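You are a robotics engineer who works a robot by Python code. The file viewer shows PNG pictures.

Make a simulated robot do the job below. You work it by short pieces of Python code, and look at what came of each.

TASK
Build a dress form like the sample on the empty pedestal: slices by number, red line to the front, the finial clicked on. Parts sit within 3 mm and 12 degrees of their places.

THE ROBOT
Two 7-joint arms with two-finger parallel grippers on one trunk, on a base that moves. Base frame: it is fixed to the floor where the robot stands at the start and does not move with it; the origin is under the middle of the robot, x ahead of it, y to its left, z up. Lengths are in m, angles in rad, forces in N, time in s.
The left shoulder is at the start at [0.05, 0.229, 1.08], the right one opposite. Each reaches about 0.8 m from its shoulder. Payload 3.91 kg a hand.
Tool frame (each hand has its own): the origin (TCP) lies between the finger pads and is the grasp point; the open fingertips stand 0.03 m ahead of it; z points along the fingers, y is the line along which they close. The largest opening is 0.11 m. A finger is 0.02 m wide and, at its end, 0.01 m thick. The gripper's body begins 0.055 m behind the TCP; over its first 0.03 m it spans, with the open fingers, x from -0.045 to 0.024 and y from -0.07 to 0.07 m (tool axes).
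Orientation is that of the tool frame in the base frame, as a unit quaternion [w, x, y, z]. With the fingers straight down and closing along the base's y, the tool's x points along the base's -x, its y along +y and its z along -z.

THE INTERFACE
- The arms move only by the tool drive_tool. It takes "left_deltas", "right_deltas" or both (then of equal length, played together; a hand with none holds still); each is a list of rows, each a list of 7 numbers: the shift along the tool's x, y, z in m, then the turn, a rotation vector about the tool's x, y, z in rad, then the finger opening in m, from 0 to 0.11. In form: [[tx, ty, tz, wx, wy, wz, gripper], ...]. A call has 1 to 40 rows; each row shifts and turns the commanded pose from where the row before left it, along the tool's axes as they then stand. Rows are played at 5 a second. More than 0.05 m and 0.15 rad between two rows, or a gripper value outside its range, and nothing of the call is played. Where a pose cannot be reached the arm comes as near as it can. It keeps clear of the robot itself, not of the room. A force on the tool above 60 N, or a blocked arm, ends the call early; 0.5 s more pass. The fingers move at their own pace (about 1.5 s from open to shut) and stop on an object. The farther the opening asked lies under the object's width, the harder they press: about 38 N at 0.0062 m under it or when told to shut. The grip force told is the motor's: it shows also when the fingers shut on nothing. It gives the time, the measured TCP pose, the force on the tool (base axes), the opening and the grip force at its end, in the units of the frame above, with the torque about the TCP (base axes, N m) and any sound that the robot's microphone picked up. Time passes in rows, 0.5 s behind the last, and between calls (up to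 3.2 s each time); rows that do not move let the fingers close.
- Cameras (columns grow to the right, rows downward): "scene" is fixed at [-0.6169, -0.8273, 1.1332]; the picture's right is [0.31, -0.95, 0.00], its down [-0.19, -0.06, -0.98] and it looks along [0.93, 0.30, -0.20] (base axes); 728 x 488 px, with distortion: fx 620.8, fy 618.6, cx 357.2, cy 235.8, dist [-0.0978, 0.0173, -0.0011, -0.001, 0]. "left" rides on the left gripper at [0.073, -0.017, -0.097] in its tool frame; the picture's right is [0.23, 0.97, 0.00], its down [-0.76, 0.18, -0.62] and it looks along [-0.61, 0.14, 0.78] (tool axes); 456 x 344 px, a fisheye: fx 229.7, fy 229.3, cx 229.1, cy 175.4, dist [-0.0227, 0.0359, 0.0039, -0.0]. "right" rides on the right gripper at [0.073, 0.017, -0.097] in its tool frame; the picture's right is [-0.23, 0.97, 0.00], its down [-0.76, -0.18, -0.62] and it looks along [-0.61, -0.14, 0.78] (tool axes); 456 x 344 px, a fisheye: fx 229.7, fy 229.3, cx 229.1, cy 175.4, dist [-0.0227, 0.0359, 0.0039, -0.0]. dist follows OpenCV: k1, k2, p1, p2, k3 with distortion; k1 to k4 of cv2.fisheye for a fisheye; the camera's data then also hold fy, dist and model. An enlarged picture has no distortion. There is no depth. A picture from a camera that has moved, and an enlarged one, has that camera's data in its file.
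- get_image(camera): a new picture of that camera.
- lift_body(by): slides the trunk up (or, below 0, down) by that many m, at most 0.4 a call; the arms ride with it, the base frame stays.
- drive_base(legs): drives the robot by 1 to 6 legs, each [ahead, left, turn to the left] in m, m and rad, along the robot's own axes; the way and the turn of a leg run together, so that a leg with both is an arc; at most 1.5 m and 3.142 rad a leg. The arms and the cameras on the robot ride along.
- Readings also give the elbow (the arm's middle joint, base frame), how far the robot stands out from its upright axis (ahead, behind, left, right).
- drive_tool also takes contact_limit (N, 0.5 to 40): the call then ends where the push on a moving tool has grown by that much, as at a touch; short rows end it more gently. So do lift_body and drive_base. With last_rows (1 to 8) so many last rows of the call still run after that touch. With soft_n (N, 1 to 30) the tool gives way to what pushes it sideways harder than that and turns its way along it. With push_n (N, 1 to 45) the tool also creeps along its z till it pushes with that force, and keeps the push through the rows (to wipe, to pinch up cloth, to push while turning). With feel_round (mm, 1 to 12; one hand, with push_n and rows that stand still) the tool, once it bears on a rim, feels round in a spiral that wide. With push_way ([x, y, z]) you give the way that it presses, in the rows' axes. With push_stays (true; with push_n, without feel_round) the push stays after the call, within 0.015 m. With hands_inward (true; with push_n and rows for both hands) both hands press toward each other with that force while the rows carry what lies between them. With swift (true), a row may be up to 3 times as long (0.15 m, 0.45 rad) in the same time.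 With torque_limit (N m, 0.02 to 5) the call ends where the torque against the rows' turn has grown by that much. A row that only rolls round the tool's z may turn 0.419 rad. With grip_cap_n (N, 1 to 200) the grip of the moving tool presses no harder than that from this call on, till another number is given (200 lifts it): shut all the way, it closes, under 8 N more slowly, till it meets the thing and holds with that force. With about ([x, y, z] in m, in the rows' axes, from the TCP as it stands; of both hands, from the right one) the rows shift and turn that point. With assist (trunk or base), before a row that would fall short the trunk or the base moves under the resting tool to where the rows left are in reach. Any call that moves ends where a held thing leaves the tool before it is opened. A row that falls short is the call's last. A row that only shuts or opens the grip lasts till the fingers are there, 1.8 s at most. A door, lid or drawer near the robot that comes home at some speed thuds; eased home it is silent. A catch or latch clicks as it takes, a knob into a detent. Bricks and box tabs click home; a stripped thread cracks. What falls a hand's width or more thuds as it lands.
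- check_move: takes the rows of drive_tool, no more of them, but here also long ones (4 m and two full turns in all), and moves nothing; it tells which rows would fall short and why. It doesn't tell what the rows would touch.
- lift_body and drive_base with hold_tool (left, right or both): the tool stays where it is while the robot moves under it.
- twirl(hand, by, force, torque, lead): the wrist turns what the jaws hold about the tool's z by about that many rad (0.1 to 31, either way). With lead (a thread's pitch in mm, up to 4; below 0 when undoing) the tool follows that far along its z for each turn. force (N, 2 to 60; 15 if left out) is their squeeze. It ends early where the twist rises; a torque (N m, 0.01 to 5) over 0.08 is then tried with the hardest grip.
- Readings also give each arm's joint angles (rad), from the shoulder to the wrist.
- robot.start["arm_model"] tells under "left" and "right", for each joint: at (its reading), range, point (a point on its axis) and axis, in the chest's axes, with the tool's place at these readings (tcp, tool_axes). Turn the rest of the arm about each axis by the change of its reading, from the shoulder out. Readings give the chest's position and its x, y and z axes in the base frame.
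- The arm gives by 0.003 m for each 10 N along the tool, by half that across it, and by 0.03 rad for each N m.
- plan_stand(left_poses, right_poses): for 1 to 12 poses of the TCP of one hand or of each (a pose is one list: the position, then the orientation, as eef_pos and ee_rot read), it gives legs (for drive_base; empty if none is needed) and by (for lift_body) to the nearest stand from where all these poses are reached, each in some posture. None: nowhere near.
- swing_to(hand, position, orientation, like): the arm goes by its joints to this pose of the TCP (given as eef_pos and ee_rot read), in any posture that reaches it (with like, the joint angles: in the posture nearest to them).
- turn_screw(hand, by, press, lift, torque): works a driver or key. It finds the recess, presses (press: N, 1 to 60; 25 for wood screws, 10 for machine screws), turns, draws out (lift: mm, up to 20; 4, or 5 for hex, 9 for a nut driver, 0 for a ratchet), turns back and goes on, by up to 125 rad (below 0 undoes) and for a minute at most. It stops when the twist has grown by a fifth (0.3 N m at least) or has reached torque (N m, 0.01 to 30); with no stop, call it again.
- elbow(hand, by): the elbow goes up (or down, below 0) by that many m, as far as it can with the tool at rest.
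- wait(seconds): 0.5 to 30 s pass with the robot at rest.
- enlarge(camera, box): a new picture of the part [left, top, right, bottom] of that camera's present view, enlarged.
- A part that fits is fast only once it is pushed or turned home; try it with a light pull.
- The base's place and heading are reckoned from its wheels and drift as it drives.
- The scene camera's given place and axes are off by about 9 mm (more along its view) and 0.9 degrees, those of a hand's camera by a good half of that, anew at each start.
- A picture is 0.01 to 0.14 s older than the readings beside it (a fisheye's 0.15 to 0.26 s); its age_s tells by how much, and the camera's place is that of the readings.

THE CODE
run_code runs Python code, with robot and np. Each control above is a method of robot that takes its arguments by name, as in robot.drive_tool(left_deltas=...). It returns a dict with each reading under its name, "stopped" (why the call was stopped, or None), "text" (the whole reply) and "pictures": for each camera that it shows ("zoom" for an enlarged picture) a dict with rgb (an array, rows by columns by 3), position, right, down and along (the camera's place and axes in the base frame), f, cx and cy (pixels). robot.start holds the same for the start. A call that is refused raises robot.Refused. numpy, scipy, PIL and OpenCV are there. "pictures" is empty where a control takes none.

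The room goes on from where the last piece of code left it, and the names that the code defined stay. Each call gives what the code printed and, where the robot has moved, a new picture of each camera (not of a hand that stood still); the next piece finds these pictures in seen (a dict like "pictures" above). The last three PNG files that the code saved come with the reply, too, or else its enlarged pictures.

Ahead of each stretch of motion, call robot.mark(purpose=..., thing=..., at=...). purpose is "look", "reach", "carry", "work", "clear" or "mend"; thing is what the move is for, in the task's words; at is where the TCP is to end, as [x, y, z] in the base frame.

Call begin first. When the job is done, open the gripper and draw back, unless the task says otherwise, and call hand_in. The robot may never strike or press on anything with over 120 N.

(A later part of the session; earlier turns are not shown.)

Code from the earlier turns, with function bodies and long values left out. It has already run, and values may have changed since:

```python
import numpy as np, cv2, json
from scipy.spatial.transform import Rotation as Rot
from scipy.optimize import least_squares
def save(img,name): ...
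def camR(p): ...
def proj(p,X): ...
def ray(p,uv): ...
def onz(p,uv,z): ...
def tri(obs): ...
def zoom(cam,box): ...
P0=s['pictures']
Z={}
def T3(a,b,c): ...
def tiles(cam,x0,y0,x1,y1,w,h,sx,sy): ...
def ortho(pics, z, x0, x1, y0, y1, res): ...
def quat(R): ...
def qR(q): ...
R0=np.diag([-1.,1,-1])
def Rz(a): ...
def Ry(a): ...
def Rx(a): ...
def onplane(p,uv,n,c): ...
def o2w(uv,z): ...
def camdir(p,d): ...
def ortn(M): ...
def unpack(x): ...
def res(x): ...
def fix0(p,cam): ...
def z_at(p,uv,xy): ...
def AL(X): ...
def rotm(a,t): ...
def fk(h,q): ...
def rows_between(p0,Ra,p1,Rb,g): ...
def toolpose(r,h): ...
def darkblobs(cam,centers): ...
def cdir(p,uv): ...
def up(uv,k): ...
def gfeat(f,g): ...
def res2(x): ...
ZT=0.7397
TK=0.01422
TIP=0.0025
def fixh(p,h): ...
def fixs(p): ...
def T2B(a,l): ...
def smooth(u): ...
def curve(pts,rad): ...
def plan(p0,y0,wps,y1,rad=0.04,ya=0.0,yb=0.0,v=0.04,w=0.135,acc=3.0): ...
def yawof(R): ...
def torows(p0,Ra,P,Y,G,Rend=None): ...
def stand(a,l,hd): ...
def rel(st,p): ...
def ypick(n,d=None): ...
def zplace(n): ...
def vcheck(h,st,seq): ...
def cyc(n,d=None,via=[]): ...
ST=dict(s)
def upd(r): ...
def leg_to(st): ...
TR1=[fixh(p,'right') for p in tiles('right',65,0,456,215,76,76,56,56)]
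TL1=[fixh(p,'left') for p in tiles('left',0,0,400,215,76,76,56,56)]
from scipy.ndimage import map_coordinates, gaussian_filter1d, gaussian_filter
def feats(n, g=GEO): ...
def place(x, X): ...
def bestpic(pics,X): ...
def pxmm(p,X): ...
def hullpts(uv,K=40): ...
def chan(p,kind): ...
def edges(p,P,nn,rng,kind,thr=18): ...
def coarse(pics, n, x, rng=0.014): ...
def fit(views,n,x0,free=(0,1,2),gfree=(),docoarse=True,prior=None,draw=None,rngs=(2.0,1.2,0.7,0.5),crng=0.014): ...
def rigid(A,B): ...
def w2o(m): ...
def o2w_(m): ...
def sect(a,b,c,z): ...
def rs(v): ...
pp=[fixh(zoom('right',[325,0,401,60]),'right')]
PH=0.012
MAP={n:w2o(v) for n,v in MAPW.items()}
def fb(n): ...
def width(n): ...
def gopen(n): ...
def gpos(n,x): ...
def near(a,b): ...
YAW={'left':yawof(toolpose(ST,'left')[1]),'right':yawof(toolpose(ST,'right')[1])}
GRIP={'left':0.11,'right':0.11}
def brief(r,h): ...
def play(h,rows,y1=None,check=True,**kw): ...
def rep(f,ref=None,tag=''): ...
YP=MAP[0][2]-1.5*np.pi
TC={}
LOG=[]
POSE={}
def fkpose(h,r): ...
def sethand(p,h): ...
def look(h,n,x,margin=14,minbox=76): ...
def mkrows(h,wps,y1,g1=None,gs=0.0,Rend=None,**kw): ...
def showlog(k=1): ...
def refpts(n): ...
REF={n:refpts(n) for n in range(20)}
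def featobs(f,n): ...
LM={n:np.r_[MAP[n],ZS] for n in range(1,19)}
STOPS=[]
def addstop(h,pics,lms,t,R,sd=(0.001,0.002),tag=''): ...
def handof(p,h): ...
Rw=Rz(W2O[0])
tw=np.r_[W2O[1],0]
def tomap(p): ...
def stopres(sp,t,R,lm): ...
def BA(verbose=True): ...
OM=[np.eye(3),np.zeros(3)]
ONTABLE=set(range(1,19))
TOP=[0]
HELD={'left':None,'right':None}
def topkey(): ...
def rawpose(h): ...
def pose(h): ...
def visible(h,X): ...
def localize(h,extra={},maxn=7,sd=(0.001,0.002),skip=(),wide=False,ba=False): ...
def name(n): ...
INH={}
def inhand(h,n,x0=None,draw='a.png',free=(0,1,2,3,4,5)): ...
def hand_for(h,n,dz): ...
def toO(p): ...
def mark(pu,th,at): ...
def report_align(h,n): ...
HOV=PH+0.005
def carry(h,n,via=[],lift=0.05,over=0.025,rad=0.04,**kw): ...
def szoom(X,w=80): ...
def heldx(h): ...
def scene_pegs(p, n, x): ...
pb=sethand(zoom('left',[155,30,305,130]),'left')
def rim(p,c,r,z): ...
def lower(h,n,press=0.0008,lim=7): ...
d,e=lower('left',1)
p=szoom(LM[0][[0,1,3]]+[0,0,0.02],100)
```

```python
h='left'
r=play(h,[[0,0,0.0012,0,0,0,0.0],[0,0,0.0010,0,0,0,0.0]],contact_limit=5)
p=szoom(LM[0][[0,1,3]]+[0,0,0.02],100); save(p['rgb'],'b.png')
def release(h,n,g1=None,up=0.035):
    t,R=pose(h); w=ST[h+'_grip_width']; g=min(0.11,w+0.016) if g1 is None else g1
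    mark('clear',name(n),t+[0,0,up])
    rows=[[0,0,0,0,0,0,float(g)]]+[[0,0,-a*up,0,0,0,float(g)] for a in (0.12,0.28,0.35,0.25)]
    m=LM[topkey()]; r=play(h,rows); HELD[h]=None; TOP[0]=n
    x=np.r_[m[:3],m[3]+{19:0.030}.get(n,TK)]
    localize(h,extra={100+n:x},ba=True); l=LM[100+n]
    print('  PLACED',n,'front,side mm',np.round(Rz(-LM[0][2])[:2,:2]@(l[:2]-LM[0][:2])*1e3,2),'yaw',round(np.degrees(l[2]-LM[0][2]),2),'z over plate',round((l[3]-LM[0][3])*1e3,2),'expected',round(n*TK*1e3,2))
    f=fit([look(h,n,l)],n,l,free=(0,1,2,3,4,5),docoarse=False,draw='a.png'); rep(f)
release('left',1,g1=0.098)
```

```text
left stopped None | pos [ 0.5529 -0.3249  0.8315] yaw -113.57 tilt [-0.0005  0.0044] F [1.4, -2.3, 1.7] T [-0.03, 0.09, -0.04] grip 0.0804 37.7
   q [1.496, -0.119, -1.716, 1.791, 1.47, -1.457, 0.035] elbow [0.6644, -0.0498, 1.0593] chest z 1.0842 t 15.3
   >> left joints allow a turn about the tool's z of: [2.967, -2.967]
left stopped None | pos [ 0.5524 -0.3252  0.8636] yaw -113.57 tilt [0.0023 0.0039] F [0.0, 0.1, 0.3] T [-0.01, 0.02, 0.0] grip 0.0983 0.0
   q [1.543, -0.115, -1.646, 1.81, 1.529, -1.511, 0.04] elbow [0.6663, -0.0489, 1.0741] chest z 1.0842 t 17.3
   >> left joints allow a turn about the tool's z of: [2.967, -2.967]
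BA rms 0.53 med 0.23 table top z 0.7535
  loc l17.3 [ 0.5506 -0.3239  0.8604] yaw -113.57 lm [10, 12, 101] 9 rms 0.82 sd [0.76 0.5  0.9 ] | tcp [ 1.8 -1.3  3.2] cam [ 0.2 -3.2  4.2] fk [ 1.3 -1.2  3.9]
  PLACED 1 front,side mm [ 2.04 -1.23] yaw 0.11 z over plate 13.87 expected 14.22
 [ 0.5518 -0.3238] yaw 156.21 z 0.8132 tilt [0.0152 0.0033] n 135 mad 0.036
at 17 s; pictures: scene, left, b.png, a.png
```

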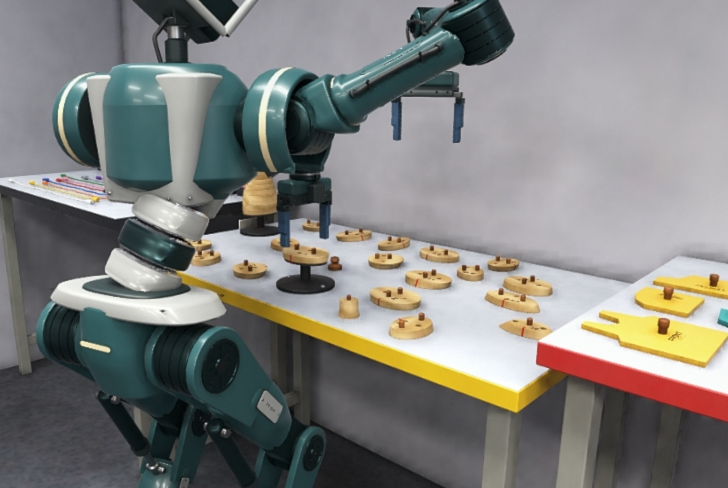

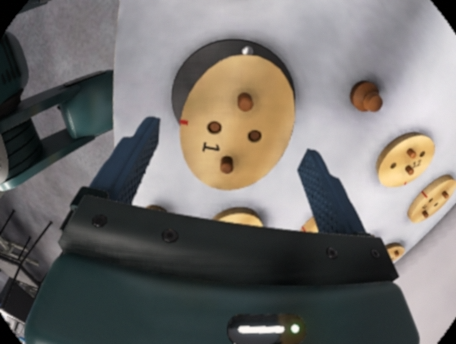

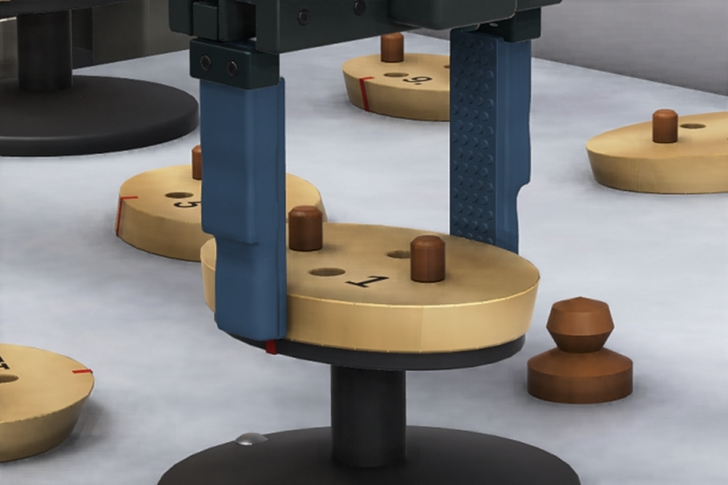

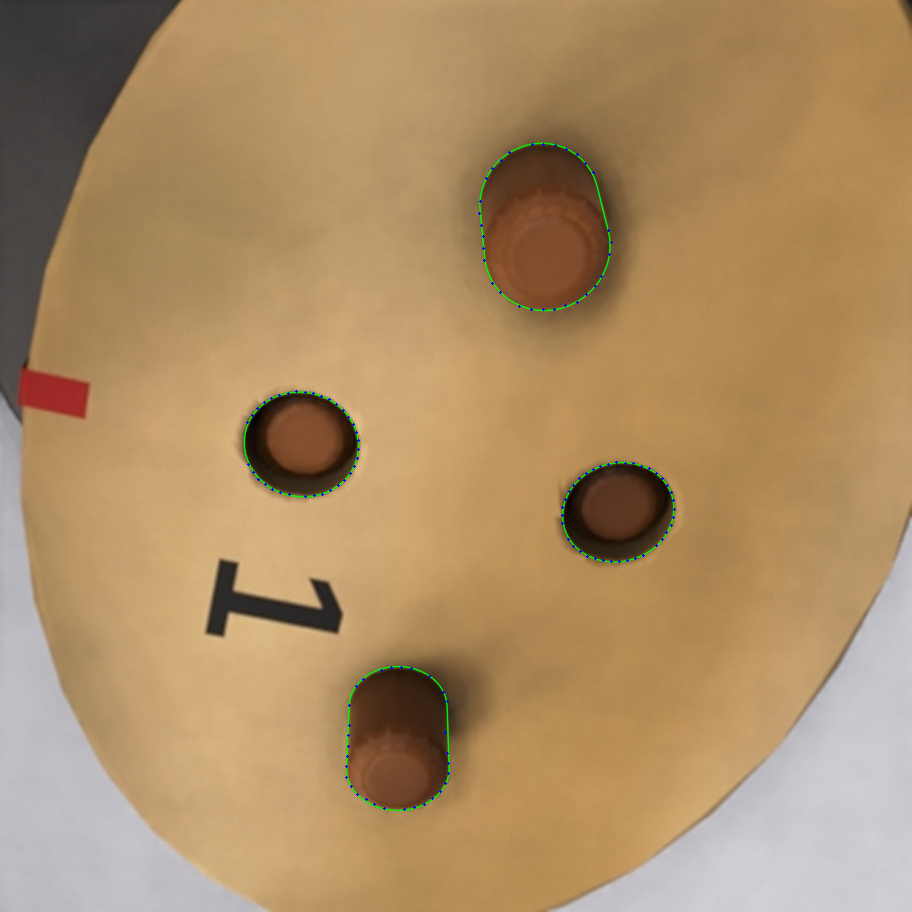

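```python
RIM=dict(r=0.0617,z0=ZT+0.0005,z1=ZT+0.007)
A200=np.linspace(0,2*np.pi,180,endpoint=False); C200=np.c_[np.cos(A200),np.sin(A200),0*A200]
FINP=dict(rb=0.0167,hb=0.009,rk=0.0106,zk=0.0215,rt=0.0088,zt=0.0285,ztop=0.0315)
def cylpts(c,prof,C=C200): return np.vstack([np.r_[c[:2],z]+C*r for r,z in prof])
def prof_of(kind):
    if kind=='rim': return [(RIM['r'],RIM['z0']),(RIM['r'],RIM['z1'])]
    if kind=='fin': return [(FINP['rb'],ZT),(FINP['rb'],ZT+FINP['hb'])]
def cyl_edges(pics,c,kind,h=None):
    prof=prof_of(kind); out=None
    X=cylpts(c,prof); p=pics[0]; sh=np.zeros(2); sc_=pxmm(p,X.mean(0))
    for rg in (3,1.5,1):
        uv=proj(p,X)+sh; P,nn,H=hullpts(uv,120 if kind=='rim' else 60); E,ok=edges(p,P,nn,max(rg*sc_,2),'dark',thr=30)
        g=lambda ch,k: map_coordinates(chan(p,ch),[(E+nn*k)[:,1],(E+nn*k)[:,0]],order=1,mode='nearest')
        ok&=(g('wood',6)>-15)&(g('dark',9)>75)
        if kind=='rim': ok&=(g('wood',-5)>-15)&(g('dark',-5)<85)
        else: ok&=(g('wood',-4)<-12)
        if ok.sum()<12: return None
        r=((E*nn).sum(1)-(uv@nn.T).max(0))[ok]
        so=least_squares(lambda v:np.r_[nn[ok]@v-r,v*0.1],np.zeros(2),loss='cauchy',f_scale=0.7); sh+=so.x
    good=np.abs(so.fun[:-2])<max(0.5*sc_,1.0); E,nn=E[ok][good],nn[ok][good]
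    if len(E)<12: return None
    tn=np.c_[-nn[:,1],nn[:,0]]; D=ray(p,E)@camR(p).T; D2=ray(p,E+tn*5)@camR(p).T; Dn=ray(p,E+nn*5)@camR(p).T
    N=np.cross(D,D2); N/=np.linalg.norm(N,axis=1)[:,None]; N*=np.sign((N*Dn).sum(1))[:,None]
    return (kind,N)       # planes through the camera that touch the outline
def cylres(sp,t,R,lm):
    c=t+R@TC[sp['h']][0]; Rc=TC[sp['h']][1]@R.T; r=[]
    for kind,N in sp.get('cy',[]):
        Nw=N@Rc; cc=lm[0] if kind=='rim' else lm[20]; hn=np.hypot(Nw[:,0],Nw[:,1])
        d=np.max([Nw@(np.r_[cc[:2],z]-c)+rr*hn for rr,z in prof_of(kind)],axis=0)
        r.append(d/(0.00012*np.sqrt(len(N)/5)))
    return np.concatenate(r) if r else np.zeros(0)
def boxfor(h,X,margin=8,minbox=76):
    uv=proj(sethand(P0[h],h),X); lo=uv.min(0)-margin; hi=uv.max(0)+margin; c=(lo+hi)/2; w=np.maximum(hi-lo,minbox); lo=np.maximum(c-w/2,0); hi=np.minimum(c+w/2,[456,344])
    return sethand(zoom(h,[lo[0],lo[1],hi[0],hi[1]]),h)
def setpose(p,sp):
    q={k:v for k,v in p.items()}; q['position']=sp['t']+sp['R']@TC[sp['h']][0]; q['right'],q['down'],q['along']=TC[sp['h']][1]@sp['R'].T; return q
LM[20]=np.r_[MAP[20][:2],0,ZT]
# drop the weak fix, start from the joint readings
sp=STOPS[-1]; e=sp['log']; sp['t'],sp['R']=e['fk'][0]+[0.0005,-0.001,0],ortn(e['fk'][1]+e['tcp'][1]+e['cam'][1]); POSE['left']=((ST['t'],),(sp['t'],sp['R']))
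LM[101]=LM[0]+[0,0,0,TK]
def addcy(sp,pic,kind):
    if pic is None: return
    o=cyl_edges([setpose(pic,sp)],LM[0] if kind=='rim' else LM[20],kind,sp['h'])
    if o: sp.setdefault('cy',[]).append(o); print(sp['tag'],kind,len(o[1]))
tg={q['tag']:q for q in STOPS}
addcy(tg['r0'],Z['r_ped'],'rim'); addcy(tg['r0'],Z['r_ped'],'fin'); addcy(tg['l0'],Z['l_ped'],'rim'); addcy(tg['l0'],Z['l_ped'],'fin')
addcy(tg['r1'],pp[0],'rim'); addcy(tg['l12.8'],pb,'rim')
for k,T in [('r1',TR1),('l1',TL1)]: addcy(tg[k],bestpic(T,cylpts(LM[20],prof_of('fin'))),'fin')
addcy(sp,boxfor('left',cylpts(LM[0],prof_of('rim'))),'rim'); addcy(sp,boxfor('left',cylpts(LM[20],prof_of('fin'))),'fin')
def f_(v):
    RIM.update(r=v[0],z0=v[1],z1=v[2]); FINP.update(rb=v[3],hb=v[4]); lm=dict(LM); lm[0]=LM[0]+[v[5],v[6],0,0]; lm[20]=LM[20]+[v[7],v[8],0,0]
    return np.concatenate([cylres(q,q['t'],q['R'],lm) for q in STOPS[:-1]])
so=least_squares(f_,[0.0617,ZT+0.0005,ZT+0.007,0.0167,0.009,0,0,0,0],x_scale=0.001,loss='soft_l1'); f_(so.x); print(np.round(so.x,5),np.sqrt(np.mean(so.fun**2))); LM[20][:2]+=so.x[7:9]
print(np.round(stopres(sp,sp['t'],sp['R'],LM),1),[(o[0],o[1]) for o in sp['ob']])
```

```text
r0 rim 78
r0 fin 36
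l0 rim 74
l0 fin 38
r1 rim 52
l12.8 rim 60
r1 fin 34
l1 fin 30
l17.3 rim 34
l17.3 fin 23
[ 6.1810e-02  7.3985e-01  7.4619e-01  1.6930e-02  8.7700e-03  3.0000e-05
  2.0000e-05  1.1900e-03 -5.4000e-04] 0.27023921397953965
[21.  19.7 23.6 21.6 13.6 12.4 12.8 12.6  0.9 -2.4  3.6 16.8  5.1  8.4
  2.3 13.7  6.7 15.3  0.8  0.   0.2 -0.1  0.1 -0.3] [(12, 0), (12, 1), (12, 2), (12, 3), (10, 1), (101, 0), (101, 1), (101, 2), (101, 3)]
at 17 s; pictures: 231_zoom.png, 232_zoom.png
```

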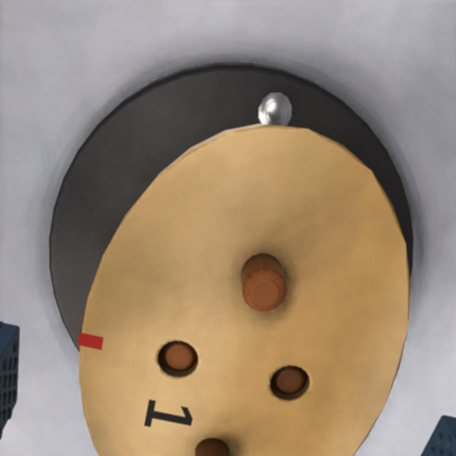

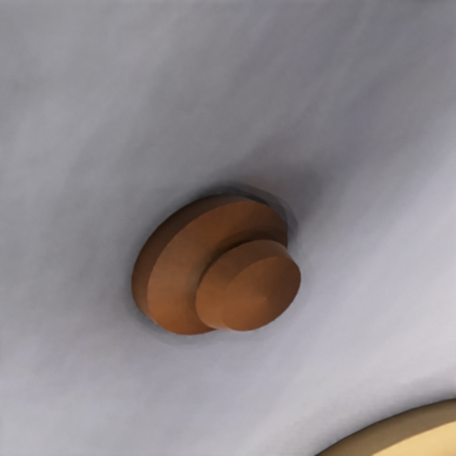

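```python
_stopres=stopres
def allres(sp,t,R,lm): return np.r_[_stopres(sp,t,R,lm),cylres(sp,t,R,lm)]
def thick(n): return 0.030 if n==19 else TK
def linkres(k,lm):
    a=lm[0 if k==101 else k-1]; return (lm[k]-a-[0,0,0,thick(k-100)])/[0.00022,0.00022,0.008,0.0002]
def BA(verbose=True,last=None):
    keys=sorted({o[0] for sp in STOPS for o in sp['ob']}|{0,20}|{k for k in LM if k>100}); ns=len(STOPS); L0=np.array([LM[k] for k in keys]); ki={k:i for i,k in enumerate(keys)}
    lm=L0.copy(); zt=np.mean([LM[k][3] for k in keys if 0<k<19]); nv=6*ns+4*len(keys)+1
    for it in range(5):
        H=np.zeros((nv,nv)); g=np.zeros(nv); d=dict(zip(keys,lm)); allr=[]
        def add(cols,J,r,rob=True):
            w=1/(1+(r/2.5)**2) if rob else np.ones(len(r)); H[np.ix_(cols,cols)]+=J.T@(J*w[:,None]); g[cols]+=J.T@(w*r)
        for i,sp in enumerate(STOPS):
            ks=sorted({o[0] for o in sp['ob']}|{0 if c[0]=='rim' else 20 for c in sp.get('cy',[])})
            r=allres(sp,sp['t'],sp['R'],d); J=[]; cols=list(range(6*i,6*i+6)); E_=np.eye(4)*1e-7
            for j in range(3): J.append(allres(sp,sp['t']+E_[j,:3],sp['R'],d))
            for j in range(3): J.append(allres(sp,sp['t'],Rot.from_rotvec(E_[j,:3]).as_matrix()@sp['R'],d))
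            for k in ks:
                for j in range(4): d2=dict(d); d2[k]=d[k]+E_[j]; J.append(allres(sp,sp['t'],sp['R'],d2)); cols.append(6*ns+4*ki[k]+j)
            add(cols,(np.array(J).T-r[:,None])/1e-7,r); allr.append(r)
        for k in keys:
            c=6*ns+4*ki[k]; sd=np.array([0.01,0.01,0.1,0.01]); add(list(range(c,c+4)),np.diag(1/sd),(d[k]-L0[ki[k]])/sd,False)
            if 0<k<19: add([c+3,nv-1],np.array([[1,-1]])/0.00005,np.array([(d[k][3]-zt)/0.00005]),False)
            if k>100:
                c0=6*ns+4*ki[0 if k==101 else k-1]; W=np.diag(1/np.array([0.00022,0.00022,0.008,0.0002])); add(list(range(c,c+4))+list(range(c0,c0+4)),np.c_[W,-W],linkres(k,d))
        v=-np.linalg.solve(H,g)
        for i,sp in enumerate(STOPS): sp['t']=sp['t']+v[6*i:6*i+3]; sp['R']=Rot.from_rotvec(v[6*i+3:6*i+6]).as_matrix()@sp['R']
        lm=lm+v[6*ns:-1].reshape(-1,4); zt+=v[-1]
        if np.abs(v).max()<2e-5: break
    for k,l in zip(keys,lm): LM[k]=l
    r=np.concatenate(allr)
    if verbose: print('  BA rms',round(float(np.sqrt(np.mean(r**2))),2),'med',round(float(np.median(np.abs(r))),2),'slice top z',round(zt,4),'plate z',round(LM[0][3],4))
    return keys,H,ns
def prior_of(e):
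    t=0.25*e['tcp'][0]+0.25*e['cam'][0]+0.5*e['fk'][0]; R=ortn(e['tcp'][1]+e['cam'][1]+e['fk'][1]); return e['OM'][0]@t+e['OM'][1],e['OM'][0]@R
_raw=rawpose
def rawpose(h):
    _raw(h); return prior_of(LOG[-1])
def showloc(sp,extra=''):
    e=sp['log']; m=lambda a:np.round((e['OM'][0]@a[0]+e['OM'][1]-sp['t'])*1e3,1); rr=allres(sp,sp['t'],sp['R'],LM)
    print('  loc',sp['tag'],np.round(sp['t'],4),'yaw',round(np.degrees(yawof(sp['R'])),2),'lm',sorted({o[0] for o in sp['ob']}),len(sp['ob']),[(c[0],len(c[1])) for c in sp.get('cy',[])],'rms',round(float(np.sqrt(np.mean(rr**2))),2),'max',round(float(np.abs(rr).max()),1),extra,'| tcp',m(e['tcp']),'cam',m(e['cam']),'fk',m(e['fk']),'rot',np.round(Rot.from_matrix(sp['R0']@sp['R'].T).as_rotvec()*1e3,1))
FINON=[True]
def localize(h,extra={},maxn=7,sd=(0.0008,0.0015),skip=(),wide=False,ba=False):
    t,R=pose(h); cands=[]
    for k in [n for n in ONTABLE if n not in skip]:
        X=place(np.r_[LM[k],0,0],REF[k]); v=visible(h,X)
        if v.sum()>=2: cands.append((np.linalg.norm(X.mean(0)-t)/(v.sum()/4)**0.5,k))
    ks=[k for _,k in sorted(cands)[:maxn]]
    for k,x in extra.items(): LM[k]=np.array(x[:4])
    if topkey() not in skip and visible(h,place(np.r_[LM[topkey()],0,0],REF[TOP[0]])).any(): ks.append(topkey())
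    ob=[]
    for k in ks:
        x0=np.r_[LM[k],0,0]
        try:
            v=look(h,k%100,x0,margin=14 if not wide else 24)
            f=fit([v],k%100,x0,docoarse=wide or k in extra,rngs=(3,2,1.2,0.9),crng=0.016 if wide else 0.005)
        except Exception as e: f=None
        if f and f['mad']<0.16 and np.linalg.norm(f['x'][:2]-x0[:2])<(0.022 if wide else 0.005) and abs(f['x'][2]-x0[2])<0.06:
            o=[(k,)+o for o in featobs(f,k%100)]
            if len(o)>=2 or k in (0,119): ob+=o
    sp=dict(h=h,t0=t,R0=R,t=t,R=R,sd=sd,ob=ob,cy=[],tag=f"{h[0]}{ST['t']}",log=[e for e in LOG if e['h']==h][-1]); STOPS.append(sp)
    def solve():
        def un(v): return t+v[:3],Rot.from_rotvec(v[3:6]).as_matrix()@R,LM
        so=least_squares(lambda v:allres(sp,*un(v)),np.zeros(6),loss='soft_l1',f_scale=1.5,x_scale=0.001)
        so=least_squares(lambda v:allres(sp,*un(v)),so.x,loss='cauchy',f_scale=2.5,x_scale=0.001)
        sp['t'],sp['R'],_=un(so.x); POSE[h]=((ST['t'],),(sp['t'],sp['R'])); return so
    if wide: solve()
    for kind,k in [('rim',0)]+([('fin',20)] if FINON[0] else []):
        X=cylpts(LM[k],prof_of(kind))
        if visible(h,X).mean()>(0.15 if kind=='rim' else 0.6) and np.linalg.norm(LM[k][:2]-t[:2])<0.35:
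            try: o=cyl_edges([boxfor(h,X)],LM[k],kind,h)
            except Exception: o=None
            if o: sp['cy'].append(o)
    so=solve()
    if ba: BA(); POSE[h]=((ST['t'],),(sp['t'],sp['R']))
    C=np.linalg.inv(so.jac.T@so.jac); showloc(sp,'sd '+str(np.round(np.sqrt(np.diag(C))[:3]*1e3,2)))
    return sp
for sp in STOPS:
    if 'log' in sp: sp['t0'],sp['R0']=prior_of(sp['log']); sp['sd']=(0.0008,0.0015)
sp=STOPS[-1]; sp['ob']=[o for o in sp['ob'] if o[0]!=10]
BA(); BA()
for sp in STOPS[4:]: showloc(sp)
l=LM[101]; print(np.round(Rz(-LM[0][2])[:2,:2]@(l[:2]-LM[0][:2])*1e3,2),np.degrees(l[2]-LM[0][2]),l[3]-LM[0][3])
POSE['left']=((ST['t'],),(STOPS[-1]['t'],STOPS[-1]['R']))
```

```text
BA rms 0.38 med 0.19 slice top z 0.7534 plate z 0.7996
  BA rms 0.38 med 0.19 slice top z 0.7534 plate z 0.7996
  loc l7.1 [ 0.7874 -0.2599  0.7734] yaw -2.12 lm [1, 12] 8 [] rms 0.29 max 0.5  | tcp [-0.9 -0.3  0.3] cam [ 0.9 -0.2 -0.6] fk [ 0.6 -0.1  0. ] rot [0.  0.  0.6]
  loc l12.8 [ 0.5549 -0.3267  0.8476] yaw -113.58 lm [3, 10, 12] 9 [('rim', 60)] rms 0.26 max 0.9  | tcp [-0.8  0.6  0.5] cam [ 0.2 -2.   0.3] fk [-0.2  0.6  0.7] rot [-1.1 -0.9  1.3]
  loc l14.7 [ 0.5539 -0.3264  0.8331] yaw -113.57 lm [3, 10, 12] 9 [] rms 0.56 max 1.3  | tcp [-0.3  1.2 -2.2] cam [-1.5 -0.7 -0.6] fk [-0.4  1.1 -0.7] rot [-1.8  0.  -0.7]
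  loc l17.3 [ 0.5518 -0.3254  0.8608] yaw -113.65 lm [12, 101] 8 [('rim', 34), ('fin', 23)] rms 0.54 max 4.2  | tcp [0.6 0.2 2.8] cam [-1.  -1.7  3.8] fk [0.1 0.3 3.5] rot [-0.8 -0.9  0.4]
[ 0.2  -0.34] 0.021428629231749145 0.014037449336322338
at 17 s; pictures: none, as the robot has not moved
```

```python
h='left'
old=STOPS[-1]
v=look(h,1,LM[101]); print(v[0]['age_s']); f=fit([v],1,LM[101],free=(0,1,2,3),docoarse=False); rep(f,LM[101]); print(LM[101])
r=robot.get_image(camera='left'); print(r['text'],{k:v for k,v in r['pictures']['left'].items() if k!='rgb'})
print(open('now.json').read()[:600] if False else '')
print(np.round(allres(old,old['t'],old['R'],LM),1))
```

```text
0.195
 [ 0.553  -0.3246] yaw 156.17 z 0.8138 tilt [0. 0.] n 135 mad 0.033  d=(0.06,-0.02,-0.00deg)
[ 0.55293693 -0.32457967  2.72580864  0.81368558]
taken {'position': array([ 0.5638, -0.2528,  0.9617]), 'right': array([ 9.834e-01, -1.815e-01, -2.000e-04]), 'down': array([-0.1426, -0.7725,  0.6188]), 'along': array([-0.1125, -0.6085, -0.7856]), 'f': 229.7, 'cx': 229.1, 'cy': 175.4, 'fy': 229.3, 'dist': array([-0.0227,  0.0359,  0.0039, -0.    ]), 'model': 'fisheye', 'age_s': 0.195}

[ 0.2 -0.5  0.3  0.3 -0.4 -0.3  0.  -0.1  0.2 -0.2  0.2 -0.1  0.2  0.1
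 -0.8 -0.4  0.1  0.3 -4.2  0.6  0.6 -0.3 -0.5 -0.2 -0.3  0.  -0.1 -0.2
  0.1  0.  -0.3  0.2  0.2 -0.3 -0.1  0.1 -0.1 -0.4  0.1  0.2 -0.1 -0.
  0.4 -0.2  0.1  0.1 -0.1  0.1 -0.  -0.1 -0.1  0.5  0.3  0.3  0.4  0.1
 -0.2 -0.2 -0.1 -0.4  0.1 -0.  -0.2 -0.1  0.1  0.2 -0.1  0.1  0.2  0.1
  0.1  0.2  0.2  0.2  0.2  0.3  0.2  0.1 -0.1]
at 17 s; pictures: 233_zoom.png
```

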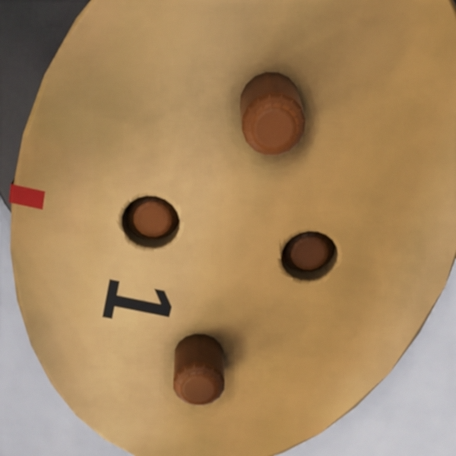

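```python
STOPS[-1]['sd']=(0.004,0.002)
t,R=prior_of(STOPS[-1]['log'])
p=szoom(t+[0,0,0.09],200); im=p['rgb'].copy()
for X,c in [(TC['left'][0],(255,0,0)),([0.1,-0.02,-0.1],(255,255,0)),([0.12,-0.02,-0.1],(0,255,255)),([0,0,-0.19],(255,0,255))]:
    u=proj(p,t+R@np.array(X))[0]; cv2.circle(im,(int(u[0]),int(u[1])),3,c,-1)
save(im,'a.png')
pr=robot.get_image(camera='right')['pictures']['right']
Zr=zoom('right',[340,0,456,120]); save(Zr['rgb'],'b.png')
```

```text
at 17 s; pictures: a.png, b.png
```

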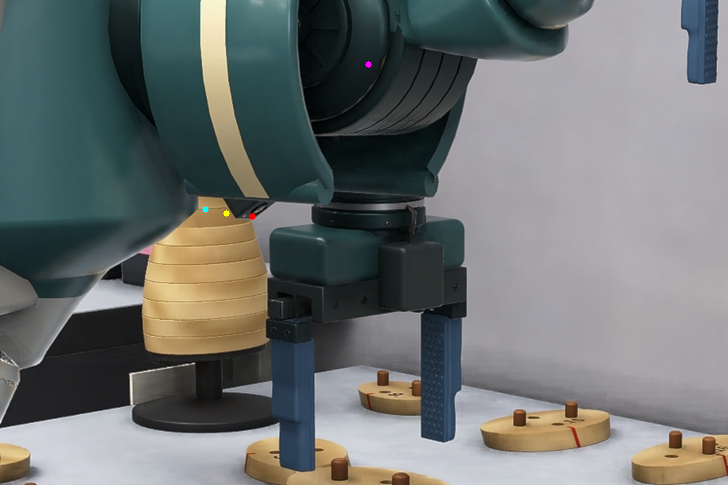

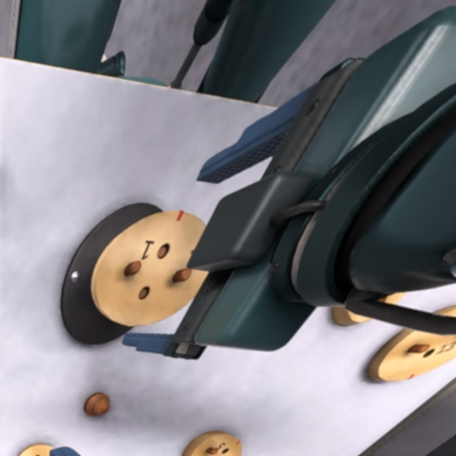

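```python
YP=LM[0][2]-1.5*np.pi
def ypick(n,d=None):
    dd=(LM[0][2]-LM[n][2]+np.pi)%(2*np.pi)-np.pi
    if d is not None: dd=near(dd,np.radians(d))
    return YP-dd
def still(rows,k=2): return rows+[[0.,0,0,0,0,0,rows[-1][6]]]*k
def zgrasp(n): return LM[n][3]-TK+TIP+0.03
def reach(h,n,via=[],d=None,hov=0.04,over=0.035,rad=0.05,ya=0.0,yb=0.02,g=None,gs=0.02,loc=True,**kw):
    y=ypick(n,d); gp=gpos(n,LM[n]); zg=zgrasp(n)
    wps=[np.array(v) for v in via]+[np.r_[gp,zg+hov+over],np.r_[gp,zg+hov]]
    rows,P,Y=mkrows(h,wps,y,g1=gopen(n) if g is None else g,gs=gs,rad=rad,ya=ya,yb=yb,**kw); print('rows',len(rows))
    mark('reach',name(n),np.r_[gp,zg]); r=play(h,still(rows),y)
    if loc: localize(h,ba=True); print('  hover error mm',np.round((pose(h)[0]-wps[-1])*1e3,1),round(np.degrees(near(yawof(pose(h)[1]),y)-y),2))
def TB(a,l,z): return np.r_[Rw[:2,:2]@T2B(a,l)+tw[:2],z]
def tab(p): return np.round(AL(Rw.T@(np.r_[p[0],p[1],0]-tw)),3)
POSE['left']=((ST['t'],),(t+[0,0,0.001],R))
print(tab(LM[0]),tab(ST['robot x, y, heading']),tab(ST['left_elbow']))
reach('left',5,via=[t+[0,0,0.02]],rad=0.04)
reach('right',2)
```

```text
[ 0.63  -0.069] [ 0.339 -0.047] [0.619 0.229]
rows 13
left stopped None | pos [ 0.8573 -0.1346  0.8097] yaw -142.8 tilt [0.0019 0.0006] F [0.0, -0.2, 0.2] T [0.04, 0.0, -0.01] grip 0.0964 0.0
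   q [1.463, 0.351, -1.669, 1.203, 1.522, -1.412, -1.532] elbow [0.6677, 0.0939, 1.0497] chest z 1.0829 t 20.4
   >> left joints allow a turn about the tool's z of: [1.396, -4.538]
  BA rms 0.36 med 0.19 slice top z 0.7534 plate z 0.7997
  loc l20.4 [ 0.856  -0.1345  0.8096] yaw -142.69 lm [5, 6, 15, 16] 15 [] rms 0.33 max 1.0 sd [0.06 0.05 0.06] | tcp [ 1.3 -0.1  0.1] cam [-0.3 -2.   1. ] fk [ 0.   1.1 -0.1] rot [-0.2  0.6 -0.4]
  hover error mm [ 1.4 -0.1 -2.1] -0.07
rows 19
right stopped None | pos [ 0.5175 -0.5291  0.8131] yaw -121.95 tilt [ 0.0037 -0.0025] F [-0.4, 0.2, 0.5] T [-0.02, 0.01, 0.0] grip 0.104 0.1
   q [-0.15, 1.639, -0.246, 2.47, -1.843, 1.276, -0.175] elbow [0.3119, -0.7279, 1.0976] chest z 1.0829 t 24.7
   >> right joints allow a turn about the tool's z of: [3.142, -2.967]
  BA rms 0.36 med 0.19 slice top z 0.7534 plate z 0.7997
  loc r24.7 [ 0.5177 -0.5297  0.8126] yaw -121.91 lm [2, 14] 8 [] rms 0.52 max 1.1 sd [0.12 0.1  0.16] | tcp [-0.2  0.6  0.5] cam [-2.1  1.2  0.7] fk [0.1 0.8 0.5] rot [-0.1  0.8  0.2]
  hover error mm [0.3 0.4 0.9] 0.16
at 25 s; pictures: scene, right, left, 246_zoom.png, 251_zoom.png, 252_zoom.png
```

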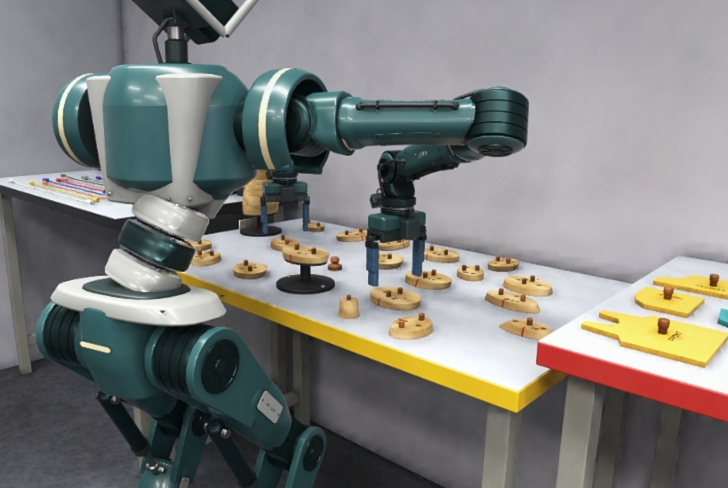

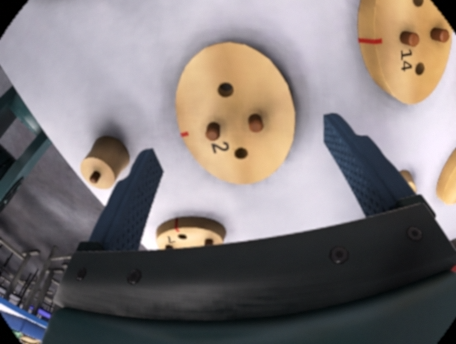

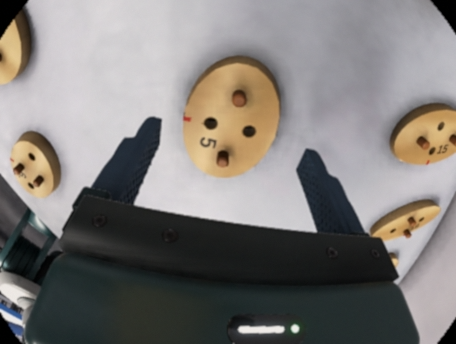

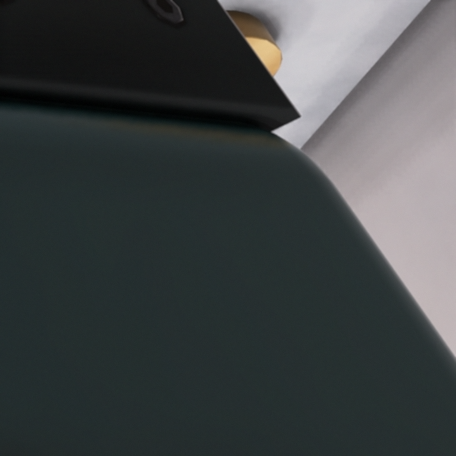

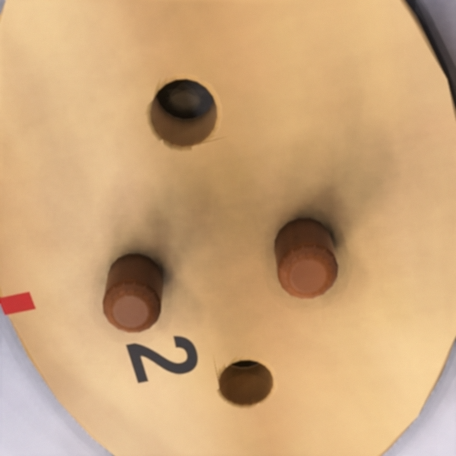

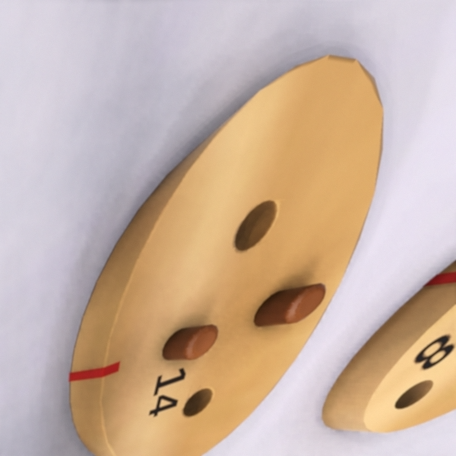

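```python
def grasp(h,n,lim=None,tip=TIP):
    x=LM[n]; y=near(x[2]-1.5*np.pi,YAW[h]); g=gpos(n,x); zg=x[3]-TK+tip+0.03
    rows,P,Y=mkrows(h,[np.r_[g,zg+0.02],np.r_[g,zg]],y,rad=0.012,v=0.02)
    mark('reach',name(n),np.r_[g,zg]); rows=rows+[[0.,0,0,0,0,0,0.0]]*2
    r=play(h,rows,y,**({} if lim is None else dict(contact_limit=lim)))
    if r['stopped']: raise RuntimeError('stopped')
    HELD[h]=n; ONTABLE.discard(n); f=inhand(h,n,LM[n])
    assert abs(r[h+'_grip_width']-width(n))<0.008, 'width'
def carry(h,n,via=[],lift=0.05,over=0.025,rad=0.04,ya=0.025,yb=0.02,**kw):
    t,R=pose(h); pt,y,e=hand_for(h,n,HOV)
    wps=([t+[0,0,lift]] if lift else [])+[np.array(v) for v in via]+[pt+[0,0,over],pt]
    rows,P,Y=mkrows(h,wps,y,Rend=e,rad=rad,ya=ya,yb=yb,**kw); print('rows',len(rows))
    mark('carry',name(n),pt-[0,0,HOV]); r=play(h,still(rows),y)
    localize(h); inhand(h,n); return report_align(h,n)
grasp('right',2)
d,e=carry('right',2,lift=0.04,via=[TB(0.72,-0.19,0.875)])
```

```text
right stopped None | pos [ 0.5161 -0.5297  0.7705] yaw -122.36 tilt [-0.0002  0.0045] F [-0.7, 1.2, -0.6] T [-0.02, -0.01, 0.03] grip 0.0822 37.4
   q [-0.204, 1.477, -0.302, 2.414, -2.021, 1.311, -0.197] elbow [0.3057, -0.7266, 1.0441] chest z 1.0829 t 27.2
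   >> right joints allow a turn about the tool's z of: [3.665, -2.793]
  in hand 2 [ 0.71 -2.   16.8 ] rot(deg, tool axes) [ 0.3  -0.79 -0.06] n 134 mad 0.045
rows 11
right stopped None | pos [ 0.555  -0.3265  0.86  ] yaw -113.92 tilt [-0.0049  0.0112] F [-0.9, 0.9, -0.4] T [-0.02, 0.02, 0.01] grip 0.0822 38.0
   q [1.176, 0.689, -1.337, 2.431, -1.799, 1.773, 0.431] elbow [0.5384, -0.6239, 0.9907] chest z 1.0835 t 30.0
   >> right joints allow a turn about the tool's z of: [2.618, -3.491]
  loc r30.0 [ 0.554  -0.3278  0.859 ] yaw -113.86 lm [14] 2 [('rim', 41), ('fin', 24)] rms 0.41 max 2.8 sd [0.18 0.11 0.26] | tcp [1.  1.3 1. ] cam [-1.2  1.8  1.1] fk [0.3 3.  0.5] rot [-0.  -0.4 -1.1]
  in hand 2 [ 0.94 -1.99 16.61] rot(deg, tool axes) [ 0.28 -0.61 -0.1 ] n 139 mad 0.031
  ALIGN front,side,height mm [-0.53  1.63 14.52] rot deg [-0.01  0.03  0.08]
at 30 s; pictures: scene, right, a.png
```

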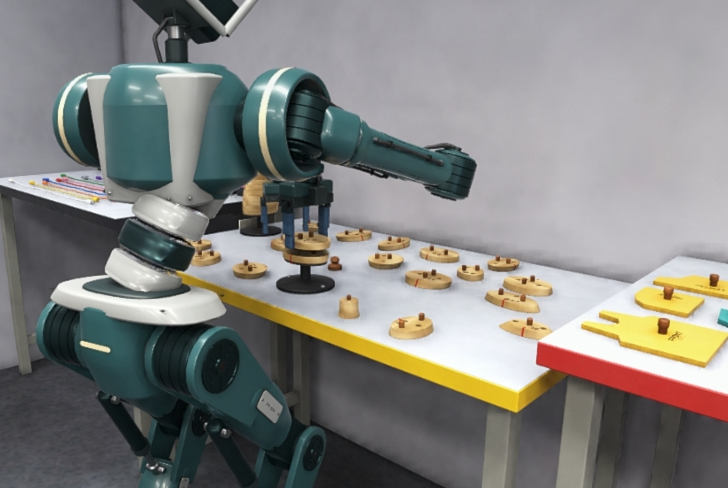

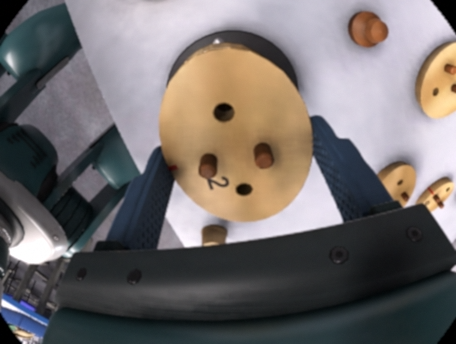

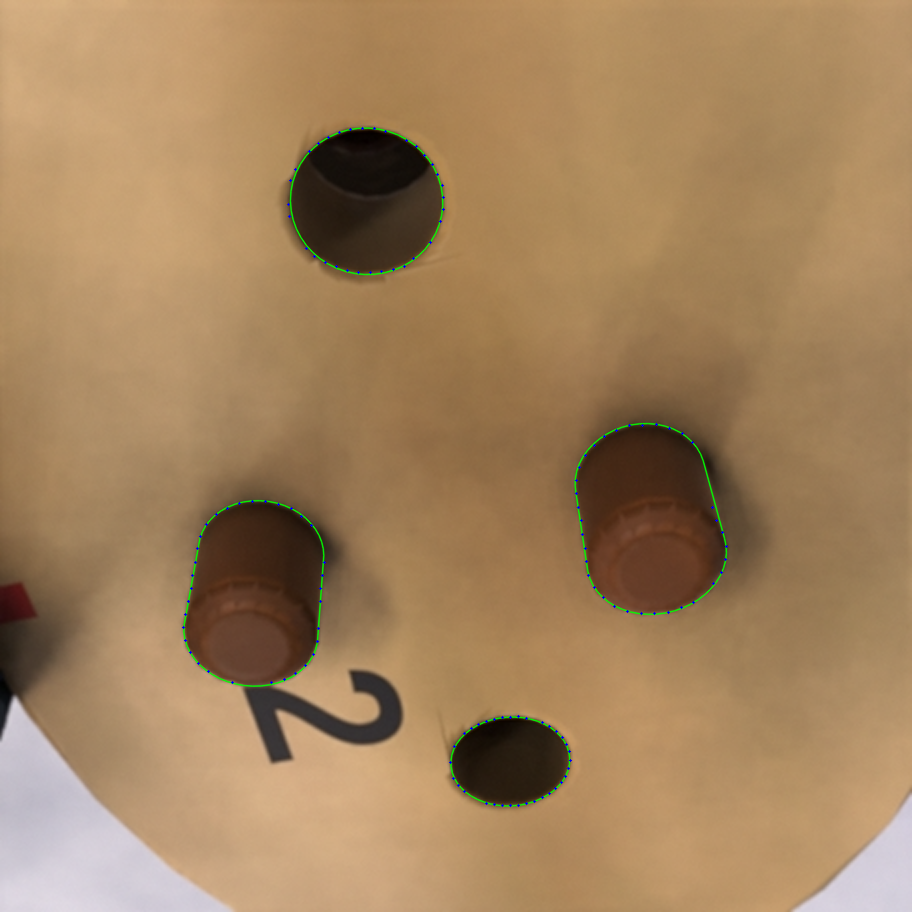

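```python
def lat_of(p,c,r,z0,z1,kind='dark'):
    # sideways shift (mm) of an upright cylinder's two flanks against the model
    zz=np.linspace(z0,z1,14); v=c[:2]-p['position'][:2]; v/=np.linalg.norm(v); rt=np.array([v[1],-v[0]]); out=[]
    sc_=pxmm(p,np.r_[c[:2],z0])
    for sg in (-1,1):
        P=proj(p,np.c_[np.tile(c[:2]+sg*r*rt,(14,1)),zz]); nn=np.tile([sg,0.],(14,1))
        E,ok=edges(p,P,nn,3*sc_,kind,thr=10); out.append(np.median((E-P)[ok,0])/sc_ if ok.sum()>3 else np.nan)
    return np.mean(out),(out[1]-out[0])/2
def scene_check(h=None,n=None,fn='b.png'):
    zt=LM[topkey()][3]; p0=szoom(np.r_[LM[0][:2],0.775],70); c=lat_of(p0,LM[0],0.0105,0.752,0.772)
    p=szoom(np.r_[LM[0][:2],zt+0.02],100); save(p['rgb'],fn)
    x=heldx(h) if h else np.r_[LM[topkey()],0,0]; n=n if h else TOP[0]; o=[]
    for (k,X),q in zip(feats(n),REF[n]):
        if k=='p': cc=place(x,q[None])[0]; o.append(lat_of(p,cc,0.005,x[3]+0.002,x[3]+0.009))
    v=LM[0][:2]-p['position'][:2]; v/=np.linalg.norm(v); rt=np.array([v[1],-v[0]])
    print('  scene: column',np.round(c,2),'pegs',np.round(o,2).tolist(),'model offset from top',round((x[:2]-LM[topkey()][:2])@rt*1e3,2),'right axis in (front,side)',np.round(Rz(-LM[0][2])[:2,:2]@rt,2))
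scene_check('right',2)
print(np.round(allres(STOPS[-1],STOPS[-1]['t'],STOPS[-1]['R'],LM),1))
```

```text
scene: column [0.31 0.29] pegs [[0.35, -0.08], [0.33, -0.07]] model offset from top 1.49 right axis in (front,side) [-0.74  0.67]
[ 0.4  0.  -0.7  0.3 -0.1 -2.8 -1.   0.   0.3  0.7  0.2 -0.1  0.  -0.2
  0.1  0.2 -0.2  0.   0.2 -0.1  0.1  0.1 -0.4 -0.1  0.1 -0.  -0.3  0.1
 -0.  -0.   0.3 -0.3  0.1 -0.  -0.1  0.1 -0.2  0.   0.1 -0.1 -0.  -0.
 -0.1  0.1  0.  -0.3  0.2 -0.1  0.2  0.1 -0.1  0.8  0.1  0.1 -0.   0.2
  0.1  0.1  0.2  0.1  0.3  0.1  0.   0.  -0.   0.  -0.1 -0.1 -0.3 -0.3
  0.6 -0.  -0.2  0.  -0.1]
at 30 s; pictures: b.png
```

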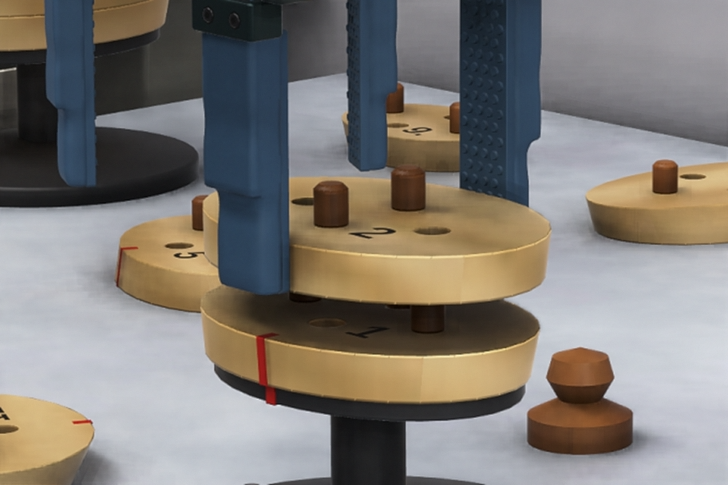

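```python
HOV=PH+0.0065; TIP=0.003
def lower(h,n,press=0.0010,lim=7):
    t,R=pose(h); pt,y,e=hand_for(h,n,-press); y0=near(yawof(R),y)
    H=t[2]-pt[2]; gap=max(H-press-PH,0.001); zs=[gap*0.25,gap*0.65,gap+0.0008,gap+0.003]
    k=int(np.ceil((H-0.0015-zs[-1])/0.0035)); zs+=list(np.linspace(zs[-1],H-0.0015,k+1)[1:])+[H]
    P=np.array([np.r_[pt[:2],t[2]-a] for a in zs]); P[0,:2]=t[:2]+0.8*(pt[:2]-t[:2]); Y=np.full(len(P),y); Y[0]=y0+0.8*(y-y0)
    rows=torows(t,R,P,Y,[GRIP[h]]*len(P),e)
    r=play(h,still(rows),y,contact_limit=lim)
    localize(h); inhand(h,n); return report_align(h,n)
def release(h,n,g1=None,up=0.035):
    t,R=pose(h); w=ST[h+'_grip_width']; g=min(0.11,w+0.016) if g1 is None else g1
    mark('clear',name(n),t+[0,0,up])
    rows=[[0,0,0,0,0,0,float(g)]]+[[0,0,-a*up,0,0,0,float(g)] for a in (0.15,0.37,0.35,0.13)]
    m=LM[topkey()]; r=play(h,still(rows)); HELD[h]=None; TOP[0]=n
    x=np.r_[m[:3],m[3]+thick(n)]
    sp=localize(h,extra={100+n:x},ba=True); l=LM[100+n]
    f=fit([look(h,n,l)],n,l,free=(0,1,2,3,4,5) if n<19 else (0,1),docoarse=False,draw='a.png'); x=f['x']
    print('  PLACED',n,'front,side mm',np.round(Rz(-LM[0][2])[:2,:2]@(l[:2]-LM[0][:2])*1e3,2),'yaw',round(np.degrees(l[2]-LM[0][2]),2),'z over plate',round((l[3]-LM[0][3])*1e3,2),'free fit z',round((x[3]-LM[0][3])*1e3,2),'expected',round(n*TK*1e3,2),'tilt',np.round(np.degrees(x[4:]),2))
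d,e=lower('right',2)
scene_check('right',2)
```

```text
right stopped None | pos [ 0.5548 -0.3251  0.8454] yaw -113.92 tilt [-0.0049  0.0112] F [-2.3, -1.6, 0.8] T [-0.06, 0.06, 0.0] grip 0.0822 37.8
   q [1.206, 0.695, -1.424, 2.417, -1.831, 1.712, 0.431] elbow [0.5406, -0.622, 0.9974] chest z 1.0833 t 32.1
   >> right joints allow a turn about the tool's z of: [2.618, -3.491]
  loc r32.1 [ 0.5547 -0.326   0.8454] yaw -113.87 lm [] 0 [('rim', 51), ('fin', 33)] rms 0.29 max 2.1 sd [0.17 0.17 0.25] | tcp [ 0.1  0.9 -0. ] cam [-1.9  1.2  1. ] fk [-0.2  2.3 -0.1] rot [ 0.4  0.1 -0.8]
  in hand 2 [ 0.97 -1.98 16.55] rot(deg, tool axes) [ 0.29 -0.6  -0.11] n 150 mad 0.032
  ALIGN front,side,height mm [-0.4  -0.23  0.97] rot deg [ 0.11 -0.01  0.08]
  scene: column [0.31 0.22] pegs [[0.44, -0.09], [0.41, -0.07]] model offset from top 0.12 right axis in (front,side) [-0.74  0.67]
at 32 s; pictures: scene, right, a.png, b.png
```

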